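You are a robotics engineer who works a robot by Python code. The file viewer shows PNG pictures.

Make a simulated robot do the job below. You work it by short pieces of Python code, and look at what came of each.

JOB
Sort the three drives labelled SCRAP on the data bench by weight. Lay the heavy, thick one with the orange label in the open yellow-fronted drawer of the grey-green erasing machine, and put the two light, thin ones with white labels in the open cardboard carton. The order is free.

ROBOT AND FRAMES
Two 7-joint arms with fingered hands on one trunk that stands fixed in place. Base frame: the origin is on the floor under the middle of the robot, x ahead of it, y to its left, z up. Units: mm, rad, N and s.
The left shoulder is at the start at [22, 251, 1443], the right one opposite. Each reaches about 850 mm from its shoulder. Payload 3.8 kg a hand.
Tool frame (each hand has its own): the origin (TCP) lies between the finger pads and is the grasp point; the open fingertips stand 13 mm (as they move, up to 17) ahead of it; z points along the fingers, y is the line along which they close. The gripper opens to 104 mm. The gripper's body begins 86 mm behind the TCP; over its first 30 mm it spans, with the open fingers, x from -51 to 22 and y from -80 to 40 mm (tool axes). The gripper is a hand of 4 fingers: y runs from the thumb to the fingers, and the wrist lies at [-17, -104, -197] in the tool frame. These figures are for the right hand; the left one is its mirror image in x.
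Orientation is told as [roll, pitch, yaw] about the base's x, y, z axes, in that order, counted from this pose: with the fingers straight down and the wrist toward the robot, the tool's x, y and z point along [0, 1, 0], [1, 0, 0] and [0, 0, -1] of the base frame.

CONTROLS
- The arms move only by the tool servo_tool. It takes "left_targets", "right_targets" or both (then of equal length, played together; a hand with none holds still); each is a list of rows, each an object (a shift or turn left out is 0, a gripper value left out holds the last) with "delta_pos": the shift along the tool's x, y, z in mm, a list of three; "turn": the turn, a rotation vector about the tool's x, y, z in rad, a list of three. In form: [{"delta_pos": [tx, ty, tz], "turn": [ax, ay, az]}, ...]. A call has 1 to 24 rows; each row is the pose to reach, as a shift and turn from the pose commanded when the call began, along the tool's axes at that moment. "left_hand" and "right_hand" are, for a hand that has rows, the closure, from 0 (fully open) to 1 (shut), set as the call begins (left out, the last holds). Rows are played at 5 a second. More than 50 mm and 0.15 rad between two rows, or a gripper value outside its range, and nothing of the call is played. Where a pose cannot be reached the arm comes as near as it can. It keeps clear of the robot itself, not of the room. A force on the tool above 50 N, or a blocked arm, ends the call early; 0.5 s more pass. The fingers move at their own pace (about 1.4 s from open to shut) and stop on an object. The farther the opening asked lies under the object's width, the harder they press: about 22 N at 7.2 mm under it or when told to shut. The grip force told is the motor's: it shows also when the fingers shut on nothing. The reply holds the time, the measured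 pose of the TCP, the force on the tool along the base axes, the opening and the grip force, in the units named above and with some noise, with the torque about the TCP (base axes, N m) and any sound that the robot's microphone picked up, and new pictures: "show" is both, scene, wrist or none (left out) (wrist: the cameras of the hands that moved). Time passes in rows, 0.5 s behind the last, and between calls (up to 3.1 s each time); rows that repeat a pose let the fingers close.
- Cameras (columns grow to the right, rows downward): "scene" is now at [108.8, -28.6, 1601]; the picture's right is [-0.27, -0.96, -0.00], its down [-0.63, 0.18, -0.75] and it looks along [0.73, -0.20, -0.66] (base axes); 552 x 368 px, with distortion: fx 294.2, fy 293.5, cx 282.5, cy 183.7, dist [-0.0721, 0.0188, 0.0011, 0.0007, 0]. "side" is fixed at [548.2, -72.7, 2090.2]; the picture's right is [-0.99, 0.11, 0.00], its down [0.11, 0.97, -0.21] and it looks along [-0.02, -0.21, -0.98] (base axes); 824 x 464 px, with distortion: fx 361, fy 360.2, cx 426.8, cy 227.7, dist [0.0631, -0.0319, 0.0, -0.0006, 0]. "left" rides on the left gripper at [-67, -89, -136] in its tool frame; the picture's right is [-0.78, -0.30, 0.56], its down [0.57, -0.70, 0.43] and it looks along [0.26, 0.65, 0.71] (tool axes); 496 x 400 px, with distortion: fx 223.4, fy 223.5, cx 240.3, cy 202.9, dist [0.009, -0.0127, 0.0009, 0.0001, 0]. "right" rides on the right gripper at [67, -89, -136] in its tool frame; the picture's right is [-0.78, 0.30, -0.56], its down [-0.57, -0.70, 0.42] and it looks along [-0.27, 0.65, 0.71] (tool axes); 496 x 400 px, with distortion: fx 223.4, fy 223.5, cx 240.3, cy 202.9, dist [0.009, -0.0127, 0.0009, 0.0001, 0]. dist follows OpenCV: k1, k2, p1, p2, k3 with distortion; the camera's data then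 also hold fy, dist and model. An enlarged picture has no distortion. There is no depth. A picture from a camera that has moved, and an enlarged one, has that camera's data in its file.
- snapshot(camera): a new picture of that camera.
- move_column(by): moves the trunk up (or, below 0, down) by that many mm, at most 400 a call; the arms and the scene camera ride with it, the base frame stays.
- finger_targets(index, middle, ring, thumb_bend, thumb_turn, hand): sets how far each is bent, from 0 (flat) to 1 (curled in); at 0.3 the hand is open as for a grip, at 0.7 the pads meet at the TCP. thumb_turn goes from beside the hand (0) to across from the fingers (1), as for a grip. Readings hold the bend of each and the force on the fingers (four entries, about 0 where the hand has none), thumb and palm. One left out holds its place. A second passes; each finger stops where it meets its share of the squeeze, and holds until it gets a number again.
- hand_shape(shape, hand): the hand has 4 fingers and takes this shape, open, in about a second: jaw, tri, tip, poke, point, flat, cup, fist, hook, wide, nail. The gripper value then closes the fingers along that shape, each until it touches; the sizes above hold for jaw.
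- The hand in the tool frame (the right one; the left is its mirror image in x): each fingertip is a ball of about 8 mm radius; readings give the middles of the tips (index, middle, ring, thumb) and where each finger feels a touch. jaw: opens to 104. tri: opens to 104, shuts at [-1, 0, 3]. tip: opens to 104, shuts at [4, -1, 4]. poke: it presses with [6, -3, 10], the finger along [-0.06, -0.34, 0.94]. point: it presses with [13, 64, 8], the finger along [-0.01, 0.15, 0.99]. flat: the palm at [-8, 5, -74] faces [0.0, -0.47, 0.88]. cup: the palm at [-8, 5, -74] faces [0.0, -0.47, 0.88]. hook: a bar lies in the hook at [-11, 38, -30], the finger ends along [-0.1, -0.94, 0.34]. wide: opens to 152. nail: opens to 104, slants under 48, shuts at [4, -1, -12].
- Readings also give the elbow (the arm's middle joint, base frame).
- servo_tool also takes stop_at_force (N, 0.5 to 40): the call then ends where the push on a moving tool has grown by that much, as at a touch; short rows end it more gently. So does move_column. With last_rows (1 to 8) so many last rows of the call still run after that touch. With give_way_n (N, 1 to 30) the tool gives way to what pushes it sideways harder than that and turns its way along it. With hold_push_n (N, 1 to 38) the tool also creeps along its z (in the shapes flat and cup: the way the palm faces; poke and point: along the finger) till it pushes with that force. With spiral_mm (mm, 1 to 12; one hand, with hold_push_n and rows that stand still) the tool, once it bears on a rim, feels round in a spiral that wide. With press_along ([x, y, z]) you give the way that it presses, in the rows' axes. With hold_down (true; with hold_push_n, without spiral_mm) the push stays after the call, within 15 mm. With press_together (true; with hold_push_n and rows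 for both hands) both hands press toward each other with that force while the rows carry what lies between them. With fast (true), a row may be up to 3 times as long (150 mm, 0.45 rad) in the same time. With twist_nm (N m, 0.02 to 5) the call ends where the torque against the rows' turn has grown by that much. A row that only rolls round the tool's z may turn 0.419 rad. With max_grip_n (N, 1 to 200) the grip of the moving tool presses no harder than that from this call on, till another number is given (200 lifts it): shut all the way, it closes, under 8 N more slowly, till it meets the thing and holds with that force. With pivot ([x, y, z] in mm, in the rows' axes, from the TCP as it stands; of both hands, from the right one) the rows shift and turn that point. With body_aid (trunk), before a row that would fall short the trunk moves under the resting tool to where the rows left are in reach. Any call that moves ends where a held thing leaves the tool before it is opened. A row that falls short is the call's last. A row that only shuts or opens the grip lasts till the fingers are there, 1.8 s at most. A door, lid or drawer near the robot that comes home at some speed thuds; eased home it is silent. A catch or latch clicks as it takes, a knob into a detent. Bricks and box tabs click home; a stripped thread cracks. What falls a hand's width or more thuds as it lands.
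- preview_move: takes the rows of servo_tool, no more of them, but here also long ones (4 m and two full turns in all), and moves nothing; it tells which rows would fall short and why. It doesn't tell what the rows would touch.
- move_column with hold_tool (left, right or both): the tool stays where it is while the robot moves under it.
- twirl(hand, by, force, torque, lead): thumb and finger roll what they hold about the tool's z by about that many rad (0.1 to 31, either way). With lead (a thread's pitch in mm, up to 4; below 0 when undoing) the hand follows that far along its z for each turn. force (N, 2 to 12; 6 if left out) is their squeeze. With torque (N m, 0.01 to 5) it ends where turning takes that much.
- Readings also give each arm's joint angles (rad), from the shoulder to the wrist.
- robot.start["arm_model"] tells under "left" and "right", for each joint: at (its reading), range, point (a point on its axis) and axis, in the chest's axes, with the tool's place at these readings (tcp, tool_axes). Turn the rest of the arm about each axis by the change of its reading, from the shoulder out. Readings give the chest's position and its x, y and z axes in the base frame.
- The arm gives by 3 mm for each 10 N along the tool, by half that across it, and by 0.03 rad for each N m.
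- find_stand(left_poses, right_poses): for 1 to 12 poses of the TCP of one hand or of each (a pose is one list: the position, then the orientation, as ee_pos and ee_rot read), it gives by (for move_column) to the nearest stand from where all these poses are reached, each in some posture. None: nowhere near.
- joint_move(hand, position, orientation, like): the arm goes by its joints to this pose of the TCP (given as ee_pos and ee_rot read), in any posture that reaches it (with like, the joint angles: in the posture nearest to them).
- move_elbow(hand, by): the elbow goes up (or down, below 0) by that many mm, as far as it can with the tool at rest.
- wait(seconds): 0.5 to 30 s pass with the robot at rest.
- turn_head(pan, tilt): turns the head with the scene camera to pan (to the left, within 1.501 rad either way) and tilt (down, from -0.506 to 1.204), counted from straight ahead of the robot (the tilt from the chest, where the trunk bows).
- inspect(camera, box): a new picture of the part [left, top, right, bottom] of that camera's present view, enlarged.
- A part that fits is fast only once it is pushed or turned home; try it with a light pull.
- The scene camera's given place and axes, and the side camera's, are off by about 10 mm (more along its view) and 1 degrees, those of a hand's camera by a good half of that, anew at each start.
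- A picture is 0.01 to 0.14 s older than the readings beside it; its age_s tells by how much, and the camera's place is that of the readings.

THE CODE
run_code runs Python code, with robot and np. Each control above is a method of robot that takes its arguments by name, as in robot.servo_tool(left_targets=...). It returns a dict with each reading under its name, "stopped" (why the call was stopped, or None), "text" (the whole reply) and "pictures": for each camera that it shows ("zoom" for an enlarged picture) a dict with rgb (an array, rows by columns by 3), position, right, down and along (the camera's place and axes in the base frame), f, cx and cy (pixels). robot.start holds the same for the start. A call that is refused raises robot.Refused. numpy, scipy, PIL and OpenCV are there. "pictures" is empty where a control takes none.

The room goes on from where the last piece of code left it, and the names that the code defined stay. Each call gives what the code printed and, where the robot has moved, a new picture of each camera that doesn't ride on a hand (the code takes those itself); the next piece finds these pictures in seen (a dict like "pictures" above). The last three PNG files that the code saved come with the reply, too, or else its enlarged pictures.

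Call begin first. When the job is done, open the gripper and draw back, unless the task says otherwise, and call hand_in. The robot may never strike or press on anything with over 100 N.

Request:
begin()

```text
The code runs in /workdir/runs/start0.
time: 0.0
left_ee_pos: [491.4, -82.1, 1306.5]
left_ee_rot: [0.001, 0.002, 0.001]
left_ft_force: [0.8, 0.0, -1.1]
left_wrist_torque: [0.0, 0.03, -0.01]
left_width: 103.6
left_finger_force: 0.1
left_shape: jaw
left_bend: [0.3, 0.3, 0.3, 0.3, 0.98]
left_finger forces: [0.0, 0.0, 0.1, 0.0, 0.0, 0.1]
left_fingertips: [[-11.8, 58.8, 2.5], [10.9, 59.9, 4.4], [35.3, 60.2, 0.0], [0.2, -59.5, 1.5]]
left_joint angles: [1.595, 0.026, -1.401, 1.562, -2.206, 1.686, -1.698]
left_elbow: [344.4, 232.2, 1458.0]
right_ee_pos: [305.4, -398.3, 1174.8]
right_ee_rot: [0.002, 0.003, 0.002]
right_ft_force: [0.4, -0.1, -0.9]
right_wrist_torque: [0.01, -0.01, 0.0]
right_width: 103.6
right_finger_force: 0.1
right_shape: jaw
right_bend: [0.3, 0.3, 0.3, 0.3, 0.98]
right_finger forces: [0.0, 0.0, 0.0, 0.1, 0.0, 0.0]
right_fingertips: [[11.9, 58.2, 3.8], [-11.0, 60.4, 4.0], [-34.9, 58.7, -0.4], [-0.2, -60.1, 1.2]]
right_joint angles: [0.106, 2.086, -0.747, 2.517, 0.387, -0.534, 1.611]
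right_elbow: [30.5, -539.5, 1586.5]
trunk travel left (down, up): [-593.0, 163.0]
chest position: [5.8, -3.3, 1442.8]
chest axes: [[1.0, 0.0, -0.0086], [0.0, 1.0, 0.0016], [0.0086, -0.0016, 1.0]]
head pan, tilt: [-0.276, 0.714]
at 0 s; pictures: scene, side
```

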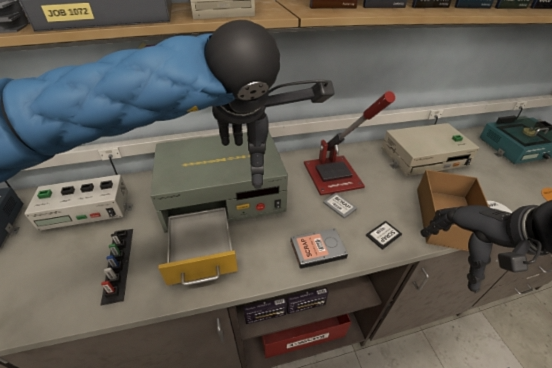

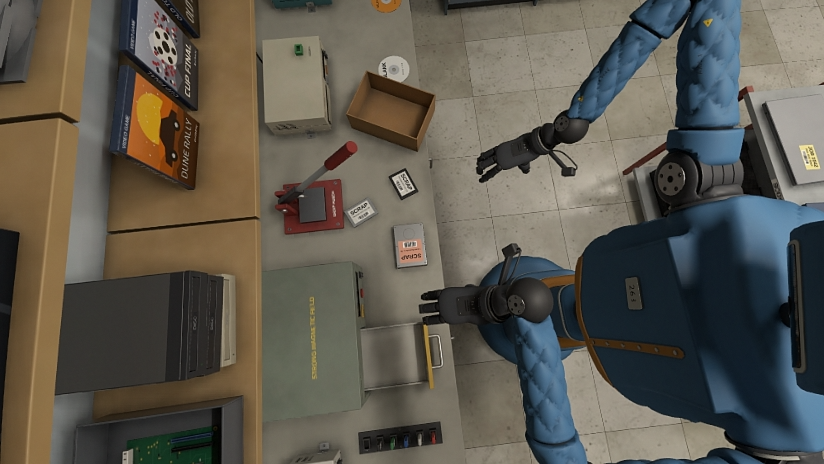

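```python
import cv2, json
from PIL import Image
print(robot.start.keys())
for k,v in robot.start['pictures'].items():
    print(k,{a:b for a,b in v.items() if a!='rgb'})
print(robot.start['arm_model'])
r=robot.inspect(camera='scene',box=[270,170,430,280]); z1=r['pictures']['zoom']
Image.fromarray(z1['rgb']).save('a.png'); print({a:b for a,b in z1.items() if a!='rgb'}, z1['rgb'].shape)
r=robot.inspect(camera='side',box=[320,150,460,290]); z2=r['pictures']['zoom']
Image.fromarray(z2['rgb']).save('b.png'); print({a:b for a,b in z2.items() if a!='rgb'}, z2['rgb'].shape)
r=robot.inspect(camera='scene',box=[130,170,290,300]); z3=r['pictures']['zoom']
Image.fromarray(z3['rgb']).save('c.png')
```

```text
dict_keys(['stopped', 'text', 'time', 'left_ee_pos', 'left_ee_rot', 'left_ft_force', 'left_wrist_torque', 'left_width', 'left_finger_force', 'left_shape', 'left_bend', 'left_finger forces', 'left_fingertips', 'left_joint angles', 'left_elbow', 'right_ee_pos', 'right_ee_rot', 'right_ft_force', 'right_wrist_torque', 'right_width', 'right_finger_force', 'right_shape', 'right_bend', 'right_finger forces', 'right_fingertips', 'right_joint angles', 'right_elbow', 'trunk travel left (down, up)', 'chest position', 'chest axes', 'head pan, tilt', 'pictures', 'arm_model'])
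scene {'position': array([ 108.8,  -28.6, 1601. ]), 'right': array([-2.724e-01, -9.622e-01, -9.000e-04]), 'down': array([-0.632 ,  0.1796, -0.7538]), 'along': array([ 0.7255, -0.2048, -0.6571]), 'f': 294.2, 'cx': 282.5, 'cy': 183.7, 'fy': 293.5, 'dist': array([-0.0721,  0.0188,  0.0011,  0.0007,  0.    ]), 'model': 'radial', 'age_s': 0.054}
right {'position': array([ 216.8, -331. , 1312.7]), 'right': array([ 0.2979, -0.7759,  0.5561]), 'down': array([-0.7015, -0.573 , -0.4237]), 'along': array([ 0.6474, -0.2639, -0.715 ]), 'f': 223.4, 'cx': 240.3, 'cy': 202.9, 'fy': 223.5, 'dist': array([ 0.009 , -0.0127,  0.0009,  0.0001,  0.    ]), 'model': 'radial', 'age_s': 0.035}
left {'position': array([ 402. , -149.3, 1442.6]), 'right': array([-0.2973, -0.7754, -0.5572]), 'down': array([-0.701 ,  0.5735, -0.4239]), 'along': array([ 0.6482,  0.2646, -0.714 ]), 'f': 223.4, 'cx': 240.3, 'cy': 202.9, 'fy': 223.5, 'dist': array([ 0.009 , -0.0127,  0.0009,  0.0001,  0.    ]), 'model': 'radial', 'age_s': 0.04}
side {'position': array([ 548.2,  -72.7, 2090.2]), 'right': array([-0.9935,  0.1137,  0.    ]), 'down': array([ 0.1112,  0.9714, -0.21  ]), 'along': array([-0.0239, -0.2087, -0.9777]), 'f': 361.0, 'cx': 426.8, 'cy': 227.7, 'fy': 360.2, 'dist': array([ 0.0631, -0.0319,  0.    , -0.0006,  0.    ]), 'model': 'radial', 'age_s': 0.039}
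{'left': {'at': [1.59558, 0.02531, -1.40237, 1.56155, -2.20522, 1.68616, -1.69786], 'range': [[-1.15192, 2.96706], [-0.40143, 2.56563], [-2.56563, 2.56563], [0.03491, 2.51327], [-2.86234, 2.86234], [-2.00713, 2.00713], [-3.00197, 3.00197]], 'point': [[16.7, 183.9, 0.5], [16.7, 252.9, 0.4], [113.4, 255.4, 3.0], [339.5, 232.0, 14.2], [371.9, 139.2, 31.1], [377.9, -60.1, 65.5], [411.4, -60.2, 21.9]], 'axis': [[0.0, -1.0, 0.0016], [-0.0271, 0.0016, 0.9996], [-0.9993, -0.0254, -0.027], [0.0309, -0.1692, -0.9851], [-0.0297, 0.985, -0.1701], [0.7863, 0.1281, 0.6044], [-0.6096, 0.0017, 0.7927]], 'slides': [False, False, False, False, False, False, False], 'tcp': [484.3, -77.4, -129.9], 'tool_axes': [[0.0, 1.0, -0.0021], [1.0, 0.0, 0.0098], [0.0098, -0.0021, -1.0]]}, 'right': {'at': [0.10699, 2.08637, -0.74735, 2.51607, 0.38764, -0.53442, 1.61042], 'range': [[-1.15192, 2.96706], [-0.40143, 2.56563], [-2.56563, 2.56563], [0.03491, 2.51327], [-2.86234, 2.86234], [-2.00713, 2.00713], [-3.00197, 3.00197]], 'point': [[16.7, -179.4, 1.1], [16.7, -248.4, 1.2], [11.5, -332.4, 48.8], [22.9, -538.5, 144.7], [89.4, -513.3, 74.8], [192.2, -410.5, -66.0], [225.7, -410.6, -109.6]], 'axis': [[0.0, -1.0, 0.0016], [-0.994, -0.0002, -0.109], [-0.0538, -0.8692, 0.4915], [0.6061, 0.3628, 0.7078], [0.5082, 0.5079, -0.6955], [0.7924, 0.0405, 0.6086], [0.6092, -0.0012, -0.793]], 'slides': [False, False, False, False, False, False, False], 'tcp': [298.5, -394.0, -261.6], 'tool_axes': [[0.0, 1.0, -0.0016], [1.0, 0.0, 0.0092], [0.0092, -0.0016, -1.0]]}}
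{'position': array([ 108.8,  -28.6, 1601. ]), 'right': array([-2.724e-01, -9.622e-01, -9.000e-04]), 'down': array([-0.632 ,  0.1796, -0.7538]), 'along': array([ 0.7255, -0.2048, -0.6571]), 'f': 971.6, 'cx': 47.6, 'cy': 46.2, 'age_s': 0.054} (372, 552, 3)
{'position': array([ 548.2,  -72.7, 2090.2]), 'right': array([-0.9935,  0.1137,  0.    ]), 'down': array([ 0.1112,  0.9714, -0.21  ]), 'along': array([-0.0239, -0.2087, -0.9777]), 'f': 1186.9, 'cx': 531.9, 'cy': 255.0, 'age_s': 0.039} (460, 824, 3)
at 0 s; pictures: a.png, b.png, c.png
```

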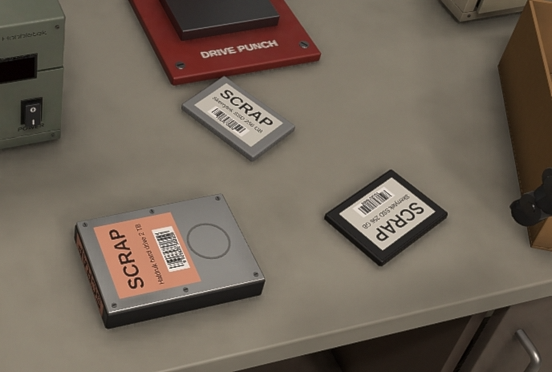

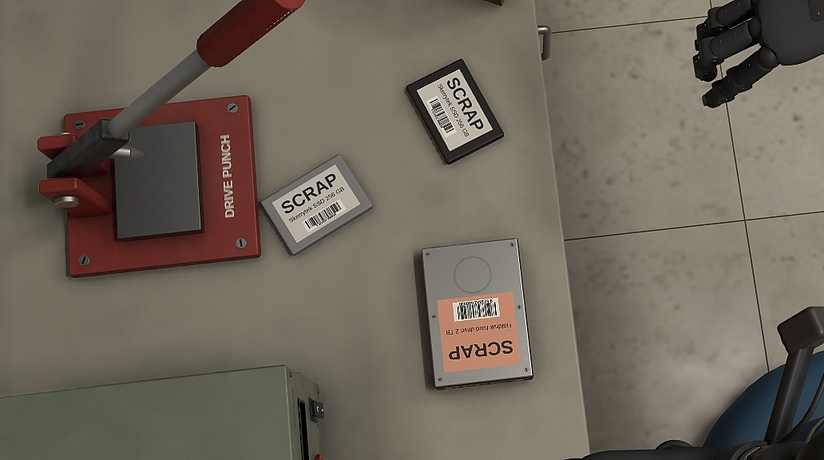

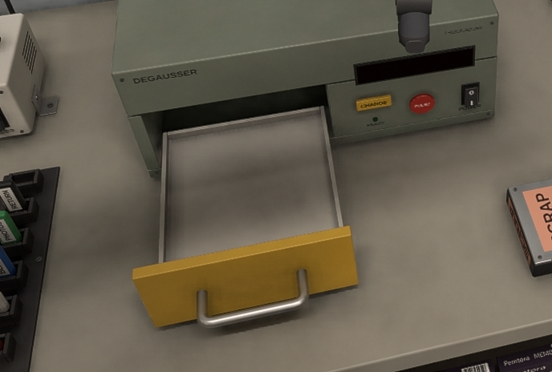

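```python
from scipy.spatial.transform import Rotation as Rot
np.set_printoptions(precision=1,suppress=True,linewidth=160)
def ray(p,u,v):
    f=p['f']; fy=p.get('fy',f)
    if 'dist' in p and p['dist'] is not None:
        K=np.array([[f,0,p['cx']],[0,fy,p['cy']],[0,0,1]])
        xy=cv2.undistortPoints(np.array([[[u,v]]],float),K,np.array(p['dist'],float))[0,0]
    else: xy=[(u-p['cx'])/f,(v-p['cy'])/fy]
    d=xy[0]*np.array(p['right'])+xy[1]*np.array(p['down'])+np.array(p['along'])
    return np.array(p['position'],float),d/np.linalg.norm(d)
def onz(p,u,v,z):
    o,d=ray(p,u,v); return o+d*(z-o[2])/d[2]
def tri(*obs):
    A=np.zeros((3,3));b=np.zeros(3);rs=[]
    for p,u,v in obs:
        o,d=ray(p,u,v);M=np.eye(3)-np.outer(d,d);A+=M;b+=M@o;rs.append((o,M))
    x=np.linalg.solve(A,b)
    return x,[round(float(np.linalg.norm(M@(x-o))),1) for o,M in rs]
def proj(p,X):
    X=np.array(X,float)-p['position'];c=np.array([X@p['right'],X@p['down'],X@p['along']])
    f=p['f']; fy=p.get('fy',f)
    K=np.array([[f,0,p['cx']],[0,fy,p['cy']],[0,0,1]])
    dist=np.array(p['dist'],float) if 'dist' in p else np.zeros(5)
    return cv2.projectPoints(c[None],np.zeros(3),np.zeros(3),K,dist)[0][0,0]
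for n,a,b in [('hdd',(76,223),(436,388)),('hdd',(222,194),(421,249)),('hdd',(265,280),(518,238)),('hdd',(108,314),(534,376)),
  ('s1',(224,76),(261,203)),('s1',(295,126),(339,153)),('s1',(252,156),(373,205)),('s1',(181,104),(294,254)),
  ('s2',(391,169),(406,88)),('s2',(447,212),(462,59)),('s2',(381,261),(503,134)),('s2',(324,214),(448,163))]:
    print(n,tri((z1,*a),(z2,*b)))
P=robot.start['pictures']
Image.fromarray(np.hstack([P['left']['rgb'],P['right']['rgb']])).save('a.png')
Image.fromarray(P['side']['rgb']).resize((1648,928),Image.LANCZOS).save('b.png')
```

```text
hdd (array([ 628.9, -201. ,  915.5]), [0.4, 0.4])
hdd (array([ 631.2, -344.2,  906.2]), [0.4, 0.4])
hdd (array([ 532.1, -342.4,  907.6]), [2.1, 2.1])
hdd (array([ 531.6, -200.1,  916.3]), [1.2, 1.2])
s1 (array([ 792.7, -416.7,  892.6]), [1.2, 1.2])
s1 (array([ 709. , -461.7,  886.4]), [0.8, 0.8])
s1 (array([ 677.6, -398.8,  893.1]), [1.2, 1.2])
s1 (array([ 762.2, -356.4,  895.7]), [0.1, 0.1])
s2 (array([ 632.2, -526.9,  883.6]), [0.6, 0.6])
s2 (array([ 570. , -551.4,  883.1]), [2.4, 2.4])
s2 (array([ 535.4, -461.1,  886. ]), [2.7, 2.7])
s2 (array([ 596.1, -435.8,  888.3]), [2.1, 2.1])
at 0 s; pictures: a.png, b.png
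```

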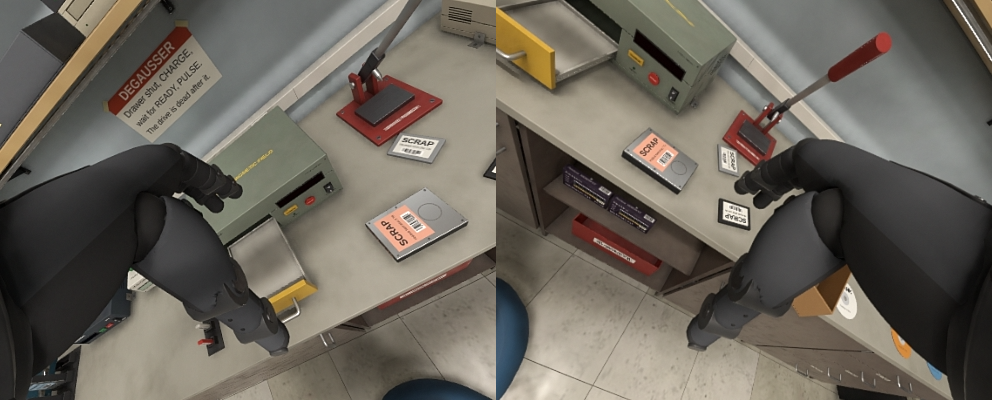

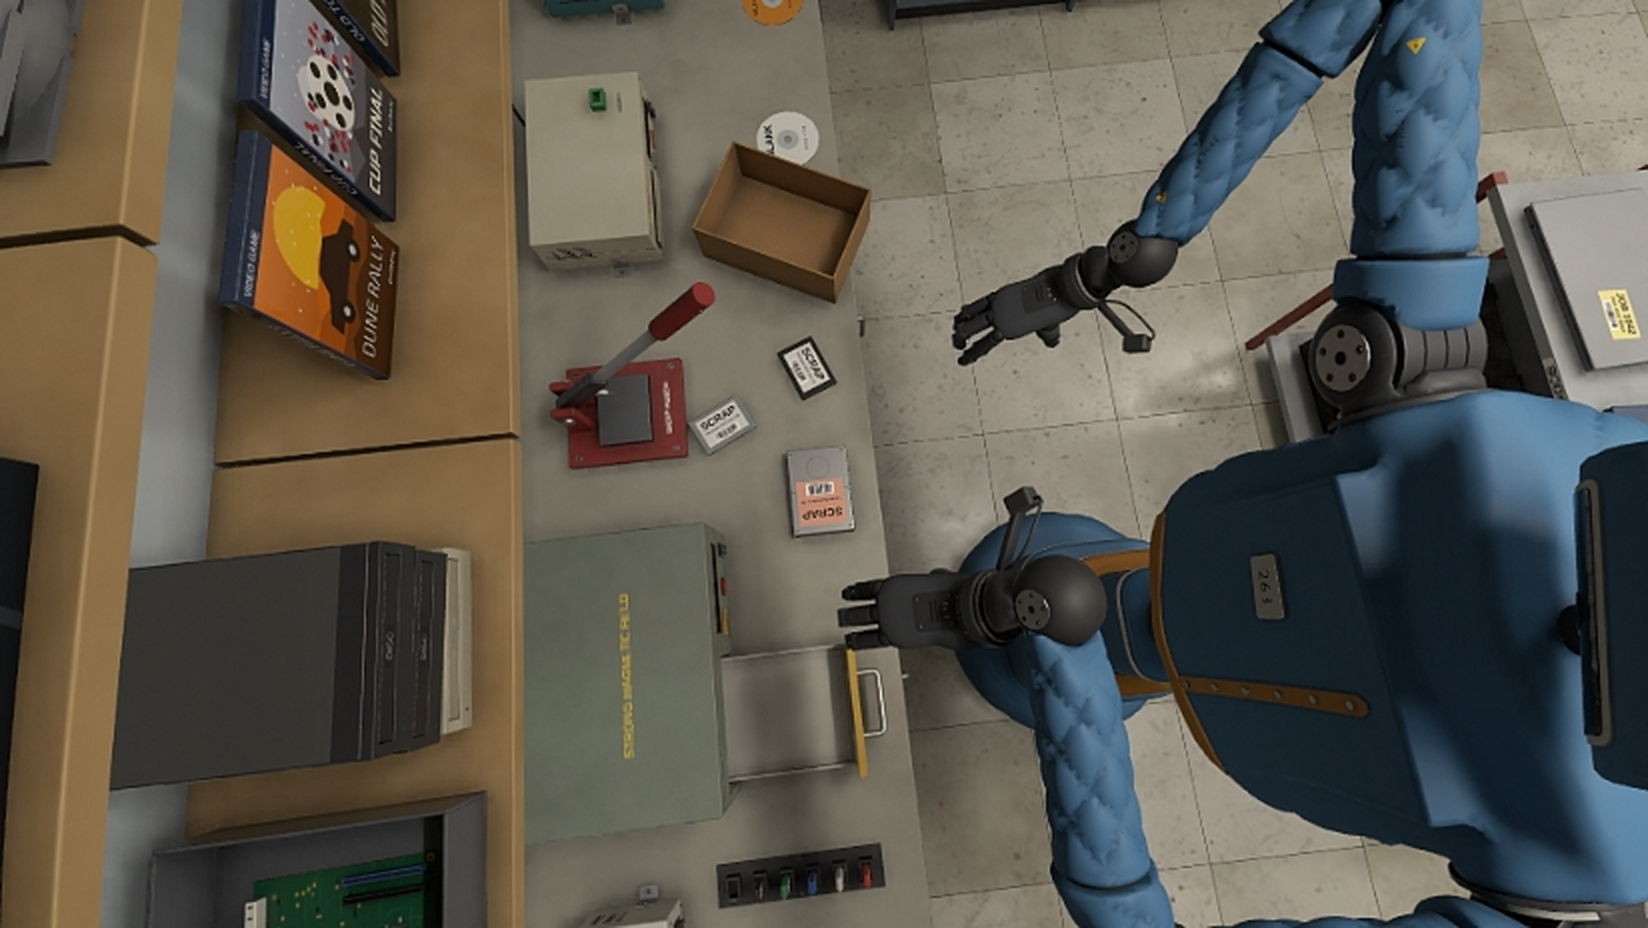

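```python
def zoom(cam,box,name=None):
    z=robot.inspect(camera=cam,box=box)['pictures']['zoom']
    if name: Image.fromarray(z['rgb']).save(name)
    return z
z4=zoom('side',[335,300,475,410],'a.png')
z5=zoom('left',[350,120,496,275],'b.png')
z6=zoom('right',[115,120,270,245],'c.png')
print(z4['rgb'].shape,z5['rgb'].shape,z6['rgb'].shape)
```

```text
(460, 824, 3) (394, 496, 3) (394, 496, 3)
at 0 s; pictures: a.png, b.png, c.png
```

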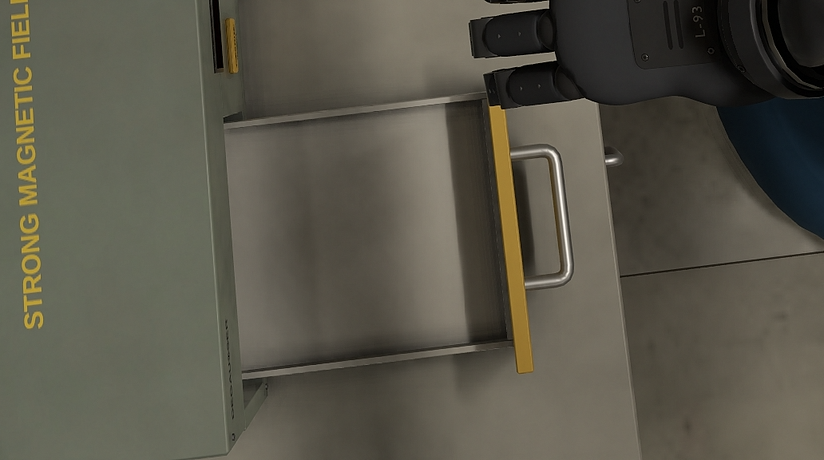

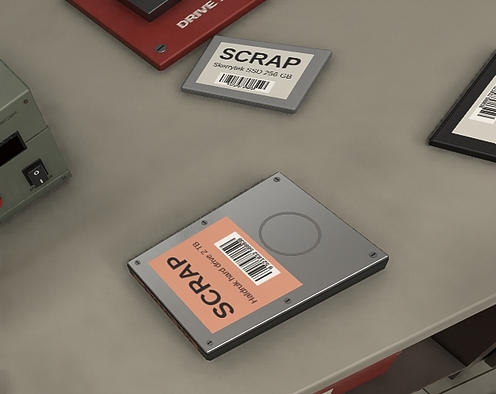

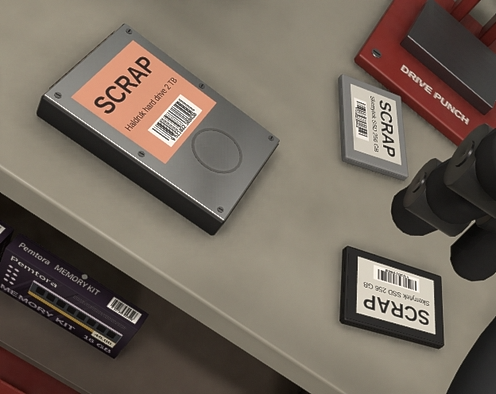

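```python
H=[((76,223),(436,388),(127,263),(127,24)),((222,194),(421,249),(279,172),(281,137)),((265,280),(518,238),(389,256),(222,224)),((108,314),(534,376),(207,353),(45,95))]
for a,b,c,d in H:
    print(tri((z1,*a),(z2,*b),(z5,*c),(z6,*d)), tri((z5,*c),(z6,*d)))
print('drawer')
print('front top left',tri((z3,133,270),(z4,518,374)))
print('front top left2',tri((z3,134,279),(z4,534,372)))
print('back left rim',tri((z3,164,134),(z4,243,377)))
print('back right rim',tri((z3,324,108),(z4,224,125)))
for z in (930,940,950,960):
    print(z,[onz(z4,*q,z) for q in [(243,375),(224,127),(486,97),(511,344)]],[onz(z3,*q,z) for q in [(164,134),(324,108),(343,227),(161,263)]])
z7=zoom('side',[330,55,450,165],'a.png')
z8=zoom('scene',[400,155,520,260],'b.png')
z9=zoom('right',[0,0,250,130],'c.png')
```

```text
(array([ 627.9, -206.4,  897.1]), [12.0, 4.4, 10.9, 4.8]) (array([ 616.3, -210.1,  901.8]), [2.6, 2.6])
(array([ 627.8, -348.1,  897.3]), [8.4, 4.1, 10.4, 2.4]) (array([ 614.7, -347.5,  906.4]), [2.4, 2.4])
(array([ 529. , -348.3,  895.1]), [10.5, 2.4, 7.7, 5.3]) (array([ 521.3, -350.2,  897.1]), [0.4, 0.4])
(array([ 529.3, -206. ,  899.2]), [12.0, 3.4, 9.6, 5.6]) (array([ 520.4, -210.3,  902.2]), [1.5, 1.5])
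drawer
front top left (array([ 564.7,  151.2, 1003.9]), [2.1, 2.1])
front top left2 (array([ 554.1,  150.2, 1005.7]), [2.7, 2.7])
back left rim (array([751.3, 137.6, 971. ]), [3.2, 3.2])
back right rim (array([753.1, -27.7, 961.4]), [2.3, 2.3])
930 [array([758.5, 147.3, 930. ]), array([759.1, -22.6, 930. ]), array([567., -22., 930.]), array([568.2, 148.5, 930. ])] [array([792.8, 144.8, 930. ]), array([784.5, -30.1, 930. ]), array([615.7, -26.9, 930. ]), array([621.9, 145.7, 930. ])]
940 [array([756.7, 145.5, 940. ]), array([757.2, -23.1, 940. ]), array([566.8, -22.4, 940. ]), array([568.1, 146.6, 940. ])] [array([782.6, 142.2, 940. ]), array([774.4, -30.1, 940. ]), array([608.2, -26.9, 940. ]), array([614.2, 143.1, 940. ])]
950 [array([754.9, 143.6, 950. ]), array([755.4, -23.5, 950. ]), array([566.6, -22.8, 950. ]), array([567.9, 144.7, 950. ])] [array([772.4, 139.7, 950. ]), array([764.4, -30.1, 950. ]), array([600.6, -26.9, 950. ]), array([606.6, 140.5, 950. ])]
960 [array([753.1, 141.7, 960. ]), array([753.6, -23.9, 960. ]), array([566.5, -23.3, 960. ]), array([567.7, 142.8, 960. ])] [array([762.2, 137.1, 960. ]), array([754.3, -30. , 960. ]), array([593.1, -26.9, 960. ]), array([598.9, 137.9, 960. ])]
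at 0 s; pictures: a.png, b.png, c.png
```

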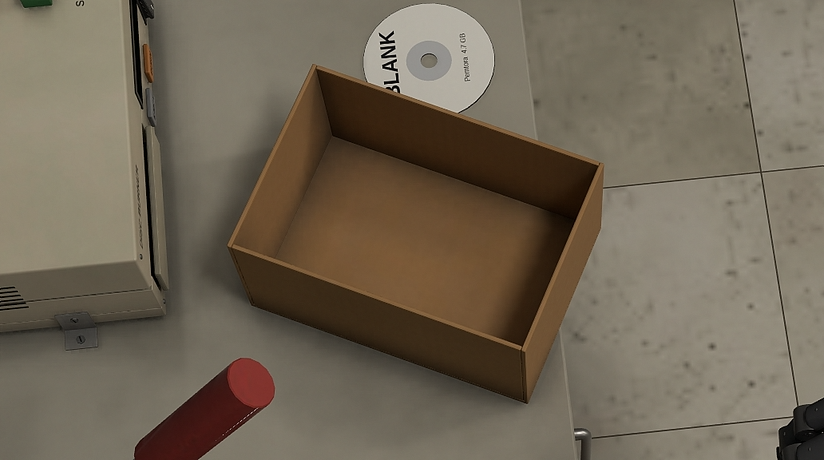

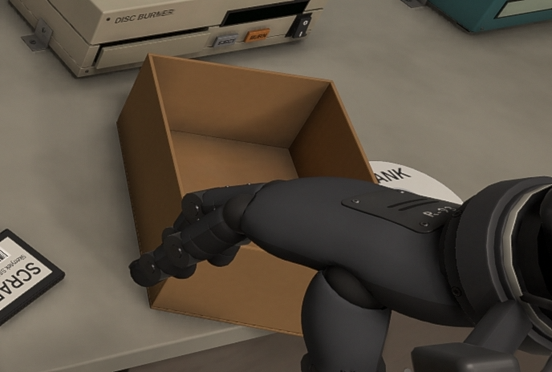

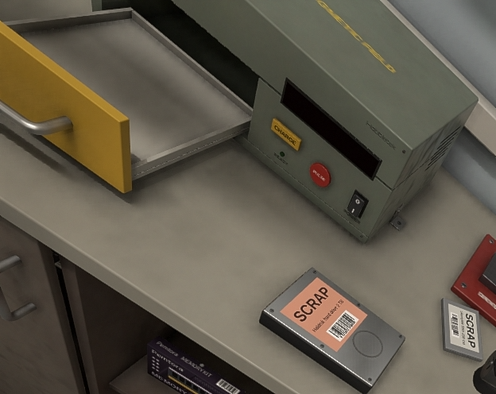

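```python
print('carton rim FL',tri((z7,229,246),(z8,149,55)),'FR',tri((z7,315,65),(z8,332,81)))
print('bottom FL',tri((z7,251,305),(z8,118,124)),'NL',tri((z7,527,402),(z8,152,308)))
for z in (970,985,1000): print(z,[onz(z7,*q,z) for q in [(229,246),(315,65),(603,163),(526,348)]])
print('lever tip',tri((P['side'],351,147),(P['scene'],389,97),(P['right'],884-496,42)))
print('lever root',tri((P['side'],298,193),(P['scene'],333,141),(P['right'],776-496,107)))
print('drawer front right top',tri((z3,350,227),(z9,129,120)),'bottom',tri((z3,357,285),(z9,131,191)))
for nm,poses in [('hdd',[[572,-278,890,0,0,0],[572,-278,1080,0,0,0],[660,60,1080,0,0,0],[660,60,960,0,0,0]]),
   ('hdd90',[[572,-278,890,0,0,0],[572,-278,1080,0,0,0],[660,60,1080,0,0,1.57],[660,60,960,0,0,1.57]]),
   ('s1',[[730,-410,880,0,0,0.9]]),('s1b',[[730,-410,880,0,0,-0.55]]),('s1c',[[730,-410,880,0,0,-2.1]]),('s2',[[580,-490,880,0,0,0.4]]),('carton',[[600,-700,900,0,0,0.4]]),('cartonb',[[600,-700,900,0,0,-0.5]])]:
    print(nm,robot.find_stand(right_poses=poses)['text'])
for nm,poses in [('hdd',[[572,-278,890,0,0,0],[572,-278,1080,0,0,0],[660,60,1080,0,0,0],[660,60,960,0,0,0]]),
   ('hdd90',[[572,-278,890,0,0,0],[572,-278,1080,0,0,0],[660,60,1080,0,0,-1.57],[660,60,960,0,0,-1.57]])]:
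    print('left',nm,robot.find_stand(left_poses=poses)['text'])
```

```text
carton rim FL (array([ 746.6, -738. ,  962. ]), [0.4, 0.4]) FR (array([ 665.8, -897.7,  955.7]), [1.0, 1.0])
bottom FL (array([ 748.6, -737.1,  864.2]), [0.3, 0.3]) NL (array([ 521.2, -614.7,  869.1]), [2.7, 2.7])
970 [array([ 745.3, -732.9,  970. ]), array([ 663.8, -888.4,  970. ]), array([ 438.3, -772.2,  970. ]), array([ 518.1, -617.9,  970. ])]
985 [array([ 742.7, -724.1,  985. ]), array([ 662.2, -877.5,  985. ]), array([ 439.8, -762.9,  985. ]), array([ 518.5, -610.6,  985. ])]
1000 [array([ 740.1, -715.2, 1000. ]), array([ 660.7, -866.5, 1000. ]), array([ 441.3, -753.5, 1000. ]), array([ 518.9, -603.3, 1000. ])]
lever tip (array([ 681.9, -456.3, 1298.7]), [2.2, 2.2, 0.6])
lever root (array([ 903.4, -443.5, 1025.2]), [9.4, 10.0, 11.4])
drawer front right top (array([573. , -31.2, 969.7]), [9.0, 9.0]) bottom (array([571.8, -28.9, 882.5]), [5.7, 5.7])
hdd by: -400.0
hdd90 by: None
s1 by: None
s1b by: -500.0
s1c by: None
s2 by: -400.0
carton by: None
cartonb by: -500.0
left hdd by: None
left hdd90 by: None
at 0 s; pictures: scene, side
```

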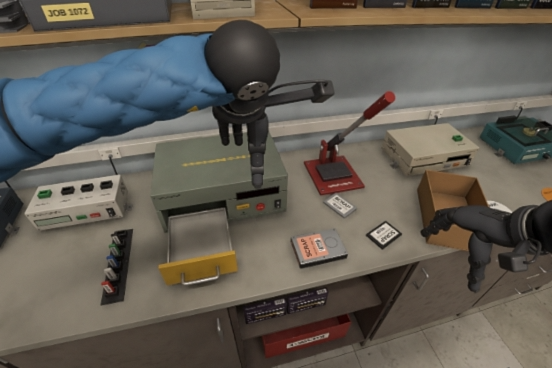

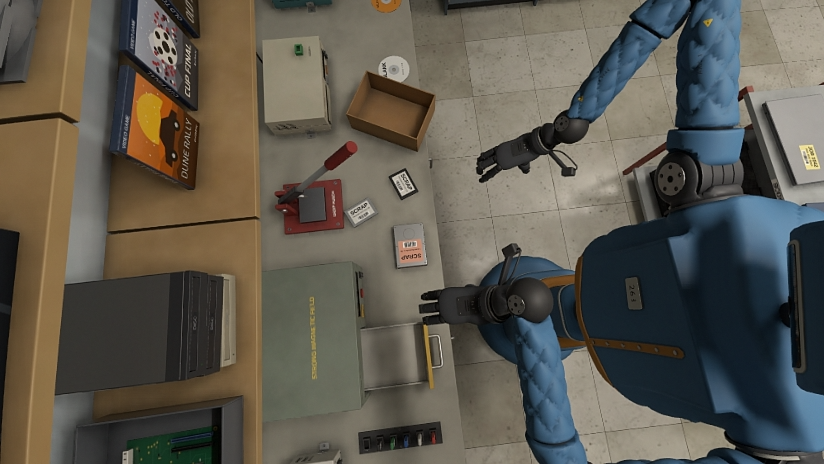

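```python
R0=np.array([[0,1,0],[1,0,0],[0,0,-1.]]).T
def Rm(rpy): return Rot.from_euler('xyz',rpy).as_matrix()@R0
def rpy_of(R): return Rot.from_matrix(R@R0.T).as_euler('xyz')
S=dict(robot.start)
def upd(r):
    for k,v in r.items():
        if k not in('pictures',): S[k]=v
    return r
def pose(h): return np.array(S[h+'_ee_pos'],float),Rm(S[h+'_ee_rot'])
def rows_to(h,way,step=30,astep=0.1):
    p0,Rr=pose(h); p,R=p0,Rr; rows=[]
    for q,rpy in way:
        q=np.array(q,float); Q=R if rpy is None else (Rm(rpy) if np.ndim(rpy)==1 else rpy)
        rv=Rot.from_matrix(R.T@Q).as_rotvec()
        n=max(1,int(np.ceil(max(np.linalg.norm(q-p)/step,np.linalg.norm(rv)/astep))))
        for i in range(1,n+1):
            pi=p+(q-p)*i/n; Ri=R@Rot.from_rotvec(rv*i/n).as_matrix()
            rows.append({'delta_pos':(Rr.T@(pi-p0)).tolist(),'turn':Rot.from_matrix(Rr.T@Ri).as_rotvec().tolist()})
        p,R=q,Q
    return rows
def st(h):
    print(h,'pos',np.array(S[h+'_ee_pos']),'rot',S[h+'_ee_rot'],'F',S[h+'_ft_force'],'T',S[h+'_wrist_torque'],'w',S[h+'_width'],'grip',S[h+'_finger_force'],'elbow',S[h+'_elbow'],'stopped',S.get('stopped'))
def prev(h,way,**k):
    rows=rows_to(h,way,**k)
    if len(rows)>24: rows=rows_to(h,way,step=150,astep=0.4)
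    print(robot.preview_move(**{h+'_targets':rows})['text'])
def go(h,way,step=30,astep=0.1,hold=0,quiet=False,**kw):
    rows=rows_to(h,way,step,astep); rows+= [rows[-1]]*hold
    assert len(rows)<=24,len(rows)
    r=upd(robot.servo_tool(**{h+'_targets':rows},**kw))
    if not quiet: st(h)
    return r
prev('left',[([400,150,1340],None),([300,400,1380],[0,0,0])],step=35)
prev('left',[([400,150,1340],None),([330,400,1380],[0,0,-0.5])],step=35)
prev('right',[([330,-400,1380],None)],step=35)
r=upd(robot.turn_head(pan=1.0,tilt=0.8)); Image.fromarray(r['pictures']['scene']['rgb']).save('a.png')
r=upd(robot.turn_head(pan=-1.0,tilt=0.8)); Image.fromarray(r['pictures']['scene']['rgb']).save('b.png')
r=upd(robot.turn_head(pan=-0.3,tilt=0.7))
```

```text
every row is in reach
left fingertips at the last pose, as now bent (base frame): [[358.0, 390.0, 1377.0], [359.0, 413.0, 1376.0], [359.0, 437.0, 1380.0], [239.0, 402.0, 1379.0]]
left hand would fall short: row 16 (row 16: joint 7 at its end (1 is at the shoulder); short by 21.0 mm and 0.035 rad; another posture of the arm reaches the last pose; with body_aid the robot looks for a place from which the rows are in reach)
left fingertips at the last pose, as now bent (base frame): [[375.0, 363.0, 1378.0], [387.0, 383.0, 1377.0], [399.0, 404.0, 1381.0], [277.0, 431.0, 1379.0]]
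right hand would fall short: row 1 (row 1: joint 4 at its end (1 is at the shoulder); short by 12.0 mm and 0.0 rad; another posture of the arm reaches the last pose; with body_aid the robot looks for a place from which the rows are in reach)
right fingertips at the last pose, as now bent (base frame): [[386.0, -386.0, 1379.0], [387.0, -409.0, 1378.0], [386.0, -433.0, 1382.0], [267.0, -398.0, 1382.0]]
at 6 s; pictures: scene, side, a.png, b.png
```

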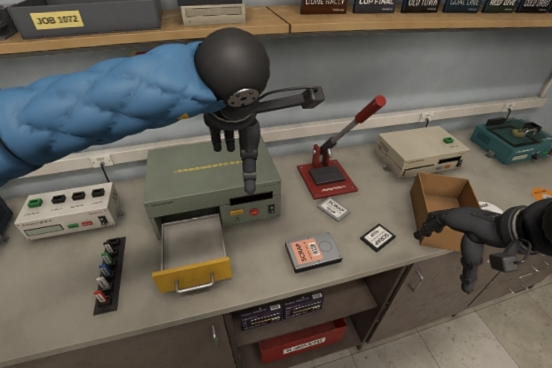

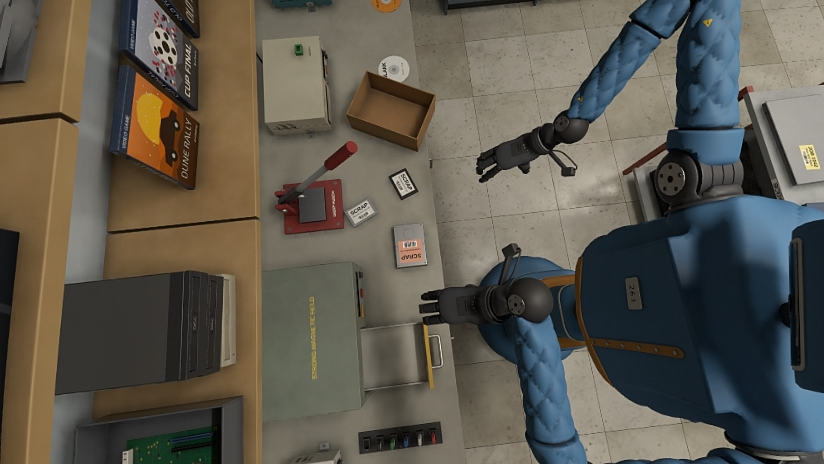

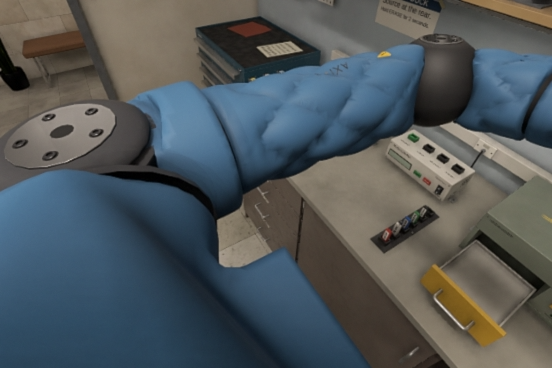

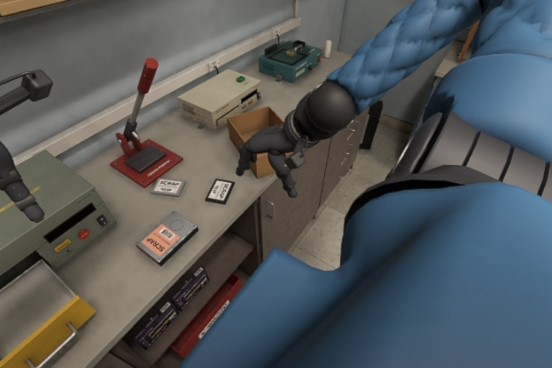

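```python
go('left',[([400,150,1340],None),([300,400,1380],[0,0,0])],step=35)
prev('right',[([430,-330,1200],[0,0,0])])
go('right',[([430,-330,1200],[0,0,0])])
r=upd(robot.move_column(by=-200,hold_tool='right')); print(r['text'])
```

```text
left pos [ 299.6  401.9 1380.1] rot [0.001, 0.002, 0.001] F [0.0, -0.4, -0.4] T [0.03, 0.02, 0.02] w 103.5 grip 0.1 elbow [-33.7, 567.6, 1454.0] stopped None
every row is in reach
right fingertips at the last pose, as now bent (base frame): [[488.0, -320.0, 1199.0], [489.0, -343.0, 1198.0], [489.0, -367.0, 1202.0], [369.0, -331.0, 1201.0]]
right pos [ 428.8 -332.9 1200.6] rot [-0.003, 0.0, -0.001] F [-0.5, 0.4, -0.8] T [-0.02, 0.0, 0.02] w 103.8 grip 0.0 elbow [152.6, -512.2, 1582.3] stopped None
time: 14.8
left_ee_pos: [299.4, 402.9, 1182.0]
left_ee_rot: [-0.001, 0.002, 0.001]
left_ft_force: [-0.4, -0.6, 0.6]
left_wrist_torque: [0.02, 0.01, -0.01]
left_width: 103.5
left_finger_force: 0.0
left_shape: jaw
left_bend: [0.3, 0.3, 0.3, 0.3, 0.98]
left_finger forces: [0.0, 0.1, 0.0, 0.0, 0.1, 0.1]
left_fingertips: [[-11.8, 58.8, 2.5], [10.9, 59.9, 4.4], [35.3, 60.2, 0.0], [0.2, -59.5, 1.5]]
left_joint angles: [1.262, 2.047, -0.714, 2.47, -1.393, 1.194, -2.564]
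left_elbow: [-69.1, 546.4, 1311.4]
right_ee_pos: [429.9, -332.3, 1201.8]
right_ee_rot: [-0.001, -0.006, -0.002]
right_ft_force: [-0.5, 0.3, -0.8]
right_wrist_torque: [0.0, 0.01, 0.0]
right_width: 103.8
right_finger_force: 0.0
right_shape: jaw
right_bend: [0.3, 0.3, 0.3, 0.3, 0.98]
right_finger forces: [0.0, 0.0, 0.0, 0.0, 0.0, 0.1]
right_fingertips: [[11.9, 58.2, 3.8], [-11.0, 60.4, 4.0], [-34.7, 59.6, 0.0], [-0.2, -60.1, 1.2]]
right_joint angles: [0.117, 2.377, 0.091, 2.206, 1.847, -0.702, 0.803]
right_elbow: [62.8, -472.7, 1479.1]
trunk travel left (down, up): [-393.0, 363.0]
chest position: [25.7, -0.1, 1244.7]
chest axes: [[0.9978, 0.0, -0.0665], [0.0, 1.0, -0.0002], [0.0665, 0.0002, 0.9978]]
head pan, tilt: [-0.302, 0.698]
at 15 s; pictures: scene, side
```

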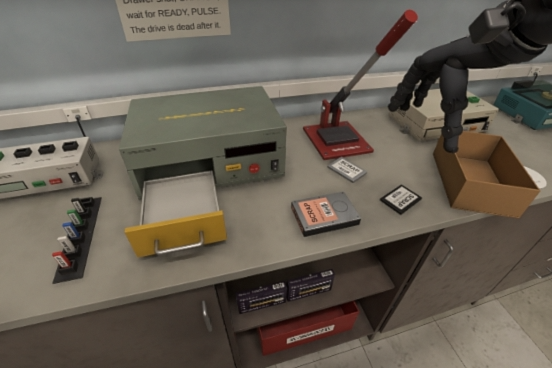

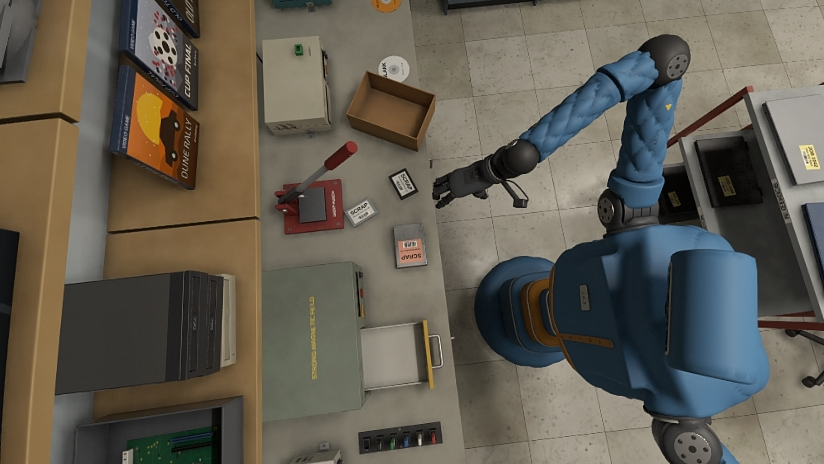

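```python
views=[]
def snap(cam,name=None):
    p=robot.snapshot(camera=cam)['pictures'][cam]
    if name: Image.fromarray(p['rgb']).resize((p['rgb'].shape[1]*2,p['rgb'].shape[0]*2),Image.LANCZOS).save(name)
    return p
sc1=seen['scene']
v0=snap('right')
go('right',[([470,-330,1080],[0,0,0])])
r=upd(robot.move_column(by=-200,hold_tool='right')); print(r['text'])
v1=snap('right','a.png')
```

```text
right pos [ 470.5 -330.1 1081.7] rot [0.0, -0.001, 0.0] F [-0.6, 0.2, 0.2] T [0.04, 0.01, 0.01] w 103.8 grip 0.1 elbow [150.3, -492.4, 1428.8] stopped None
time: 20.6
left_ee_pos: [328.2, 401.8, 957.4]
left_ee_rot: [0.004, 0.097, -0.001]
left_ft_force: [-0.4, 0.2, 0.0]
left_wrist_torque: [0.02, 0.02, -0.01]
left_width: 103.5
left_finger_force: 0.0
left_shape: jaw
left_bend: [0.3, 0.3, 0.3, 0.3, 0.98]
left_finger forces: [0.1, 0.0, 0.1, 0.1, 0.1, 0.1]
left_fingertips: [[-11.8, 58.8, 2.5], [10.9, 59.9, 4.4], [35.3, 60.2, 0.0], [0.2, -59.5, 1.5]]
left_joint angles: [1.342, 2.192, -0.714, 2.515, -1.295, 1.127, -2.639]
left_elbow: [-35.5, 524.5, 1133.8]
right_ee_pos: [467.8, -329.9, 1080.1]
right_ee_rot: [0.0, -0.003, -0.001]
right_ft_force: [0.6, 0.2, 0.0]
right_wrist_torque: [0.03, 0.01, 0.04]
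right_width: 103.8
right_finger_force: 0.0
right_shape: jaw
right_bend: [0.3, 0.3, 0.3, 0.3, 0.98]
right_finger forces: [0.1, 0.1, 0.0, 0.1, 0.1, 0.1]
right_fingertips: [[11.9, 58.2, 3.8], [-11.0, 60.4, 4.0], [-34.7, 59.6, 0.0], [-0.2, -60.1, 1.2]]
right_joint angles: [0.396, 2.278, 0.29, 2.089, 2.016, -1.04, 0.674]
right_elbow: [101.8, -491.0, 1258.0]
trunk travel left (down, up): [-193.0, 563.0]
chest position: [89.1, -0.0, 1041.5]
chest axes: [[0.9725, -0.0001, -0.2329], [0.0, 1.0, -0.0002], [0.2329, 0.0002, 0.9725]]
head pan, tilt: [-0.302, 0.698]
the left hand was carried 29.0 mm aside
at 21 s; pictures: scene, side, a.png
```

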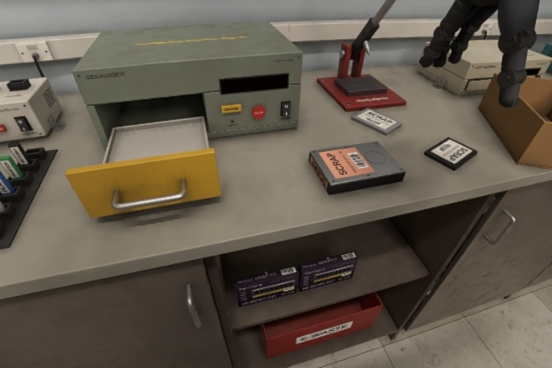

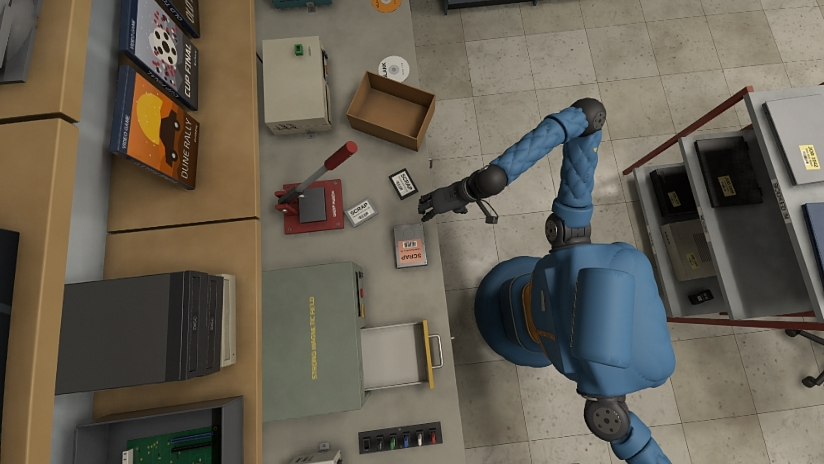

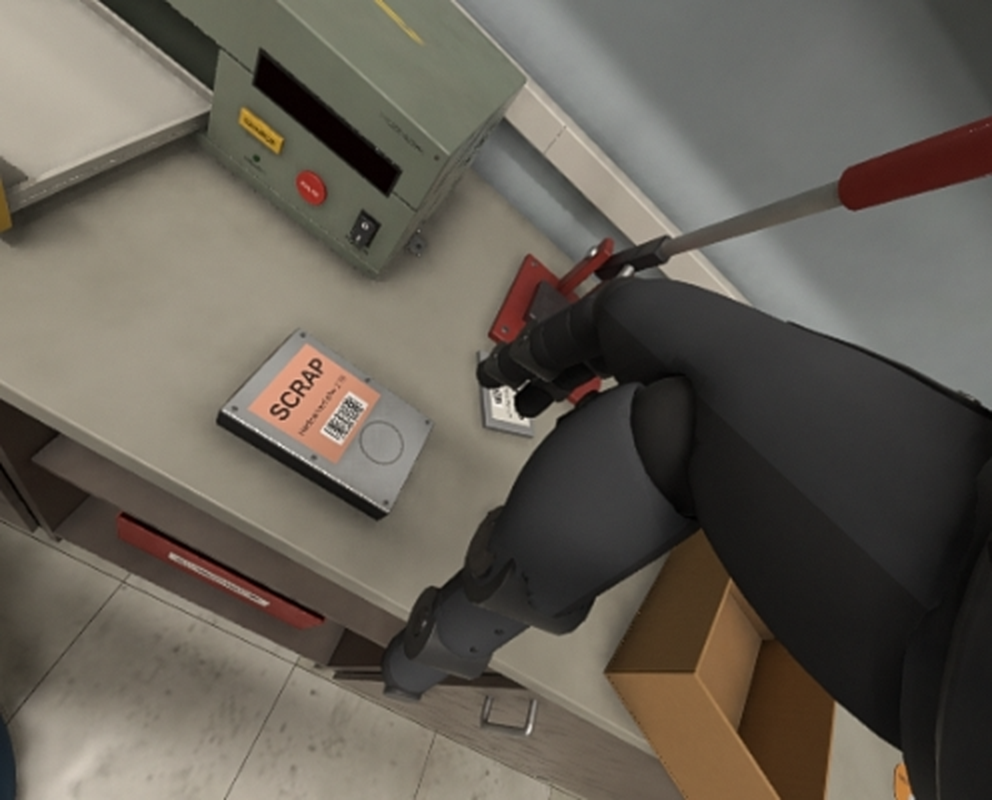

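```python
sc2=seen['scene']
def view(h,cam=None):
    p=snap(h); p['tcp'],p['R']=pose(h); return p
V={}
V[1]=view('right')
go('right',[([570,-280,1010],[0,0,0])],hold=2); V[2]=view('right')
go('right',[([560,-330,1030],[0,0,0.6])],hold=2); V[3]=view('right')
go('right',[([540,-220,1070],[0,0,-0.5])],hold=2); V[4]=view('right')
prev('right',[([540,-220,1130],[0,0,-0.2]),([620,-20,1130],[0,0,0.0])])
prev('right',[([540,-220,1130],[0,0,-0.2]),([620,-20,1130],[0,0,0.0]),([660,60,1060],[0,0,0.0]),([660,60,930],[0,0,0.0])])
for i,n in zip((2,3,4),'abc'): Image.fromarray(V[i]['rgb']).resize((992,800),Image.LANCZOS).save(n+'.png')
```

```text
right pos [ 570.  -280.2 1008.4] rot [-0.003, 0.005, -0.001] F [-0.2, -1.0, 0.0] T [0.0, -0.01, 0.0] w 103.8 grip 0.1 elbow [218.8, -464.4, 1252.2] stopped None
right pos [ 560.9 -330.6 1030.7] rot [0.004, 0.0, 0.602] F [-0.1, 0.6, -0.3] T [0.02, -0.01, 0.05] w 103.8 grip 0.0 elbow [209.3, -522.7, 1184.8] stopped None
right pos [ 539.1 -220.2 1070. ] rot [-0.003, -0.004, -0.499] F [-0.4, 0.1, 0.5] T [0.01, -0.01, -0.01] w 103.8 grip 0.1 elbow [246.9, -416.5, 1279.3] stopped None
right hand would fall short: row 6, 7, 8, 9, 10, 11 (row 6: joint 2 at its end (1 is at the shoulder); short by 9.0 mm and 0.017 rad; another posture of the arm reaches the last pose; with body_aid the robot looks for a place from which the rows are in reach)
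right fingertips at the last pose, as now bent (base frame): [[679.0, -8.0, 1128.0], [680.0, -31.0, 1127.0], [680.0, -55.0, 1131.0], [560.0, -20.0, 1130.0]]
right hand would fall short: row 6, 7, 8, 9, 10, 11, 12, 13, 14, 15, 16, 17, 18, 19, 20 (row 6: joint 2 at its end (1 is at the shoulder); short by 9.0 mm and 0.017 rad; another posture of the arm reaches the last pose; with body_aid the robot looks for a place from which the rows are in reach)
right fingertips at the last pose, as now bent (base frame): [[719.0, 73.0, 929.0], [720.0, 50.0, 928.0], [720.0, 26.0, 932.0], [600.0, 61.0, 931.0]]
at 27 s; pictures: scene, side, a.png, b.png, c.png
```

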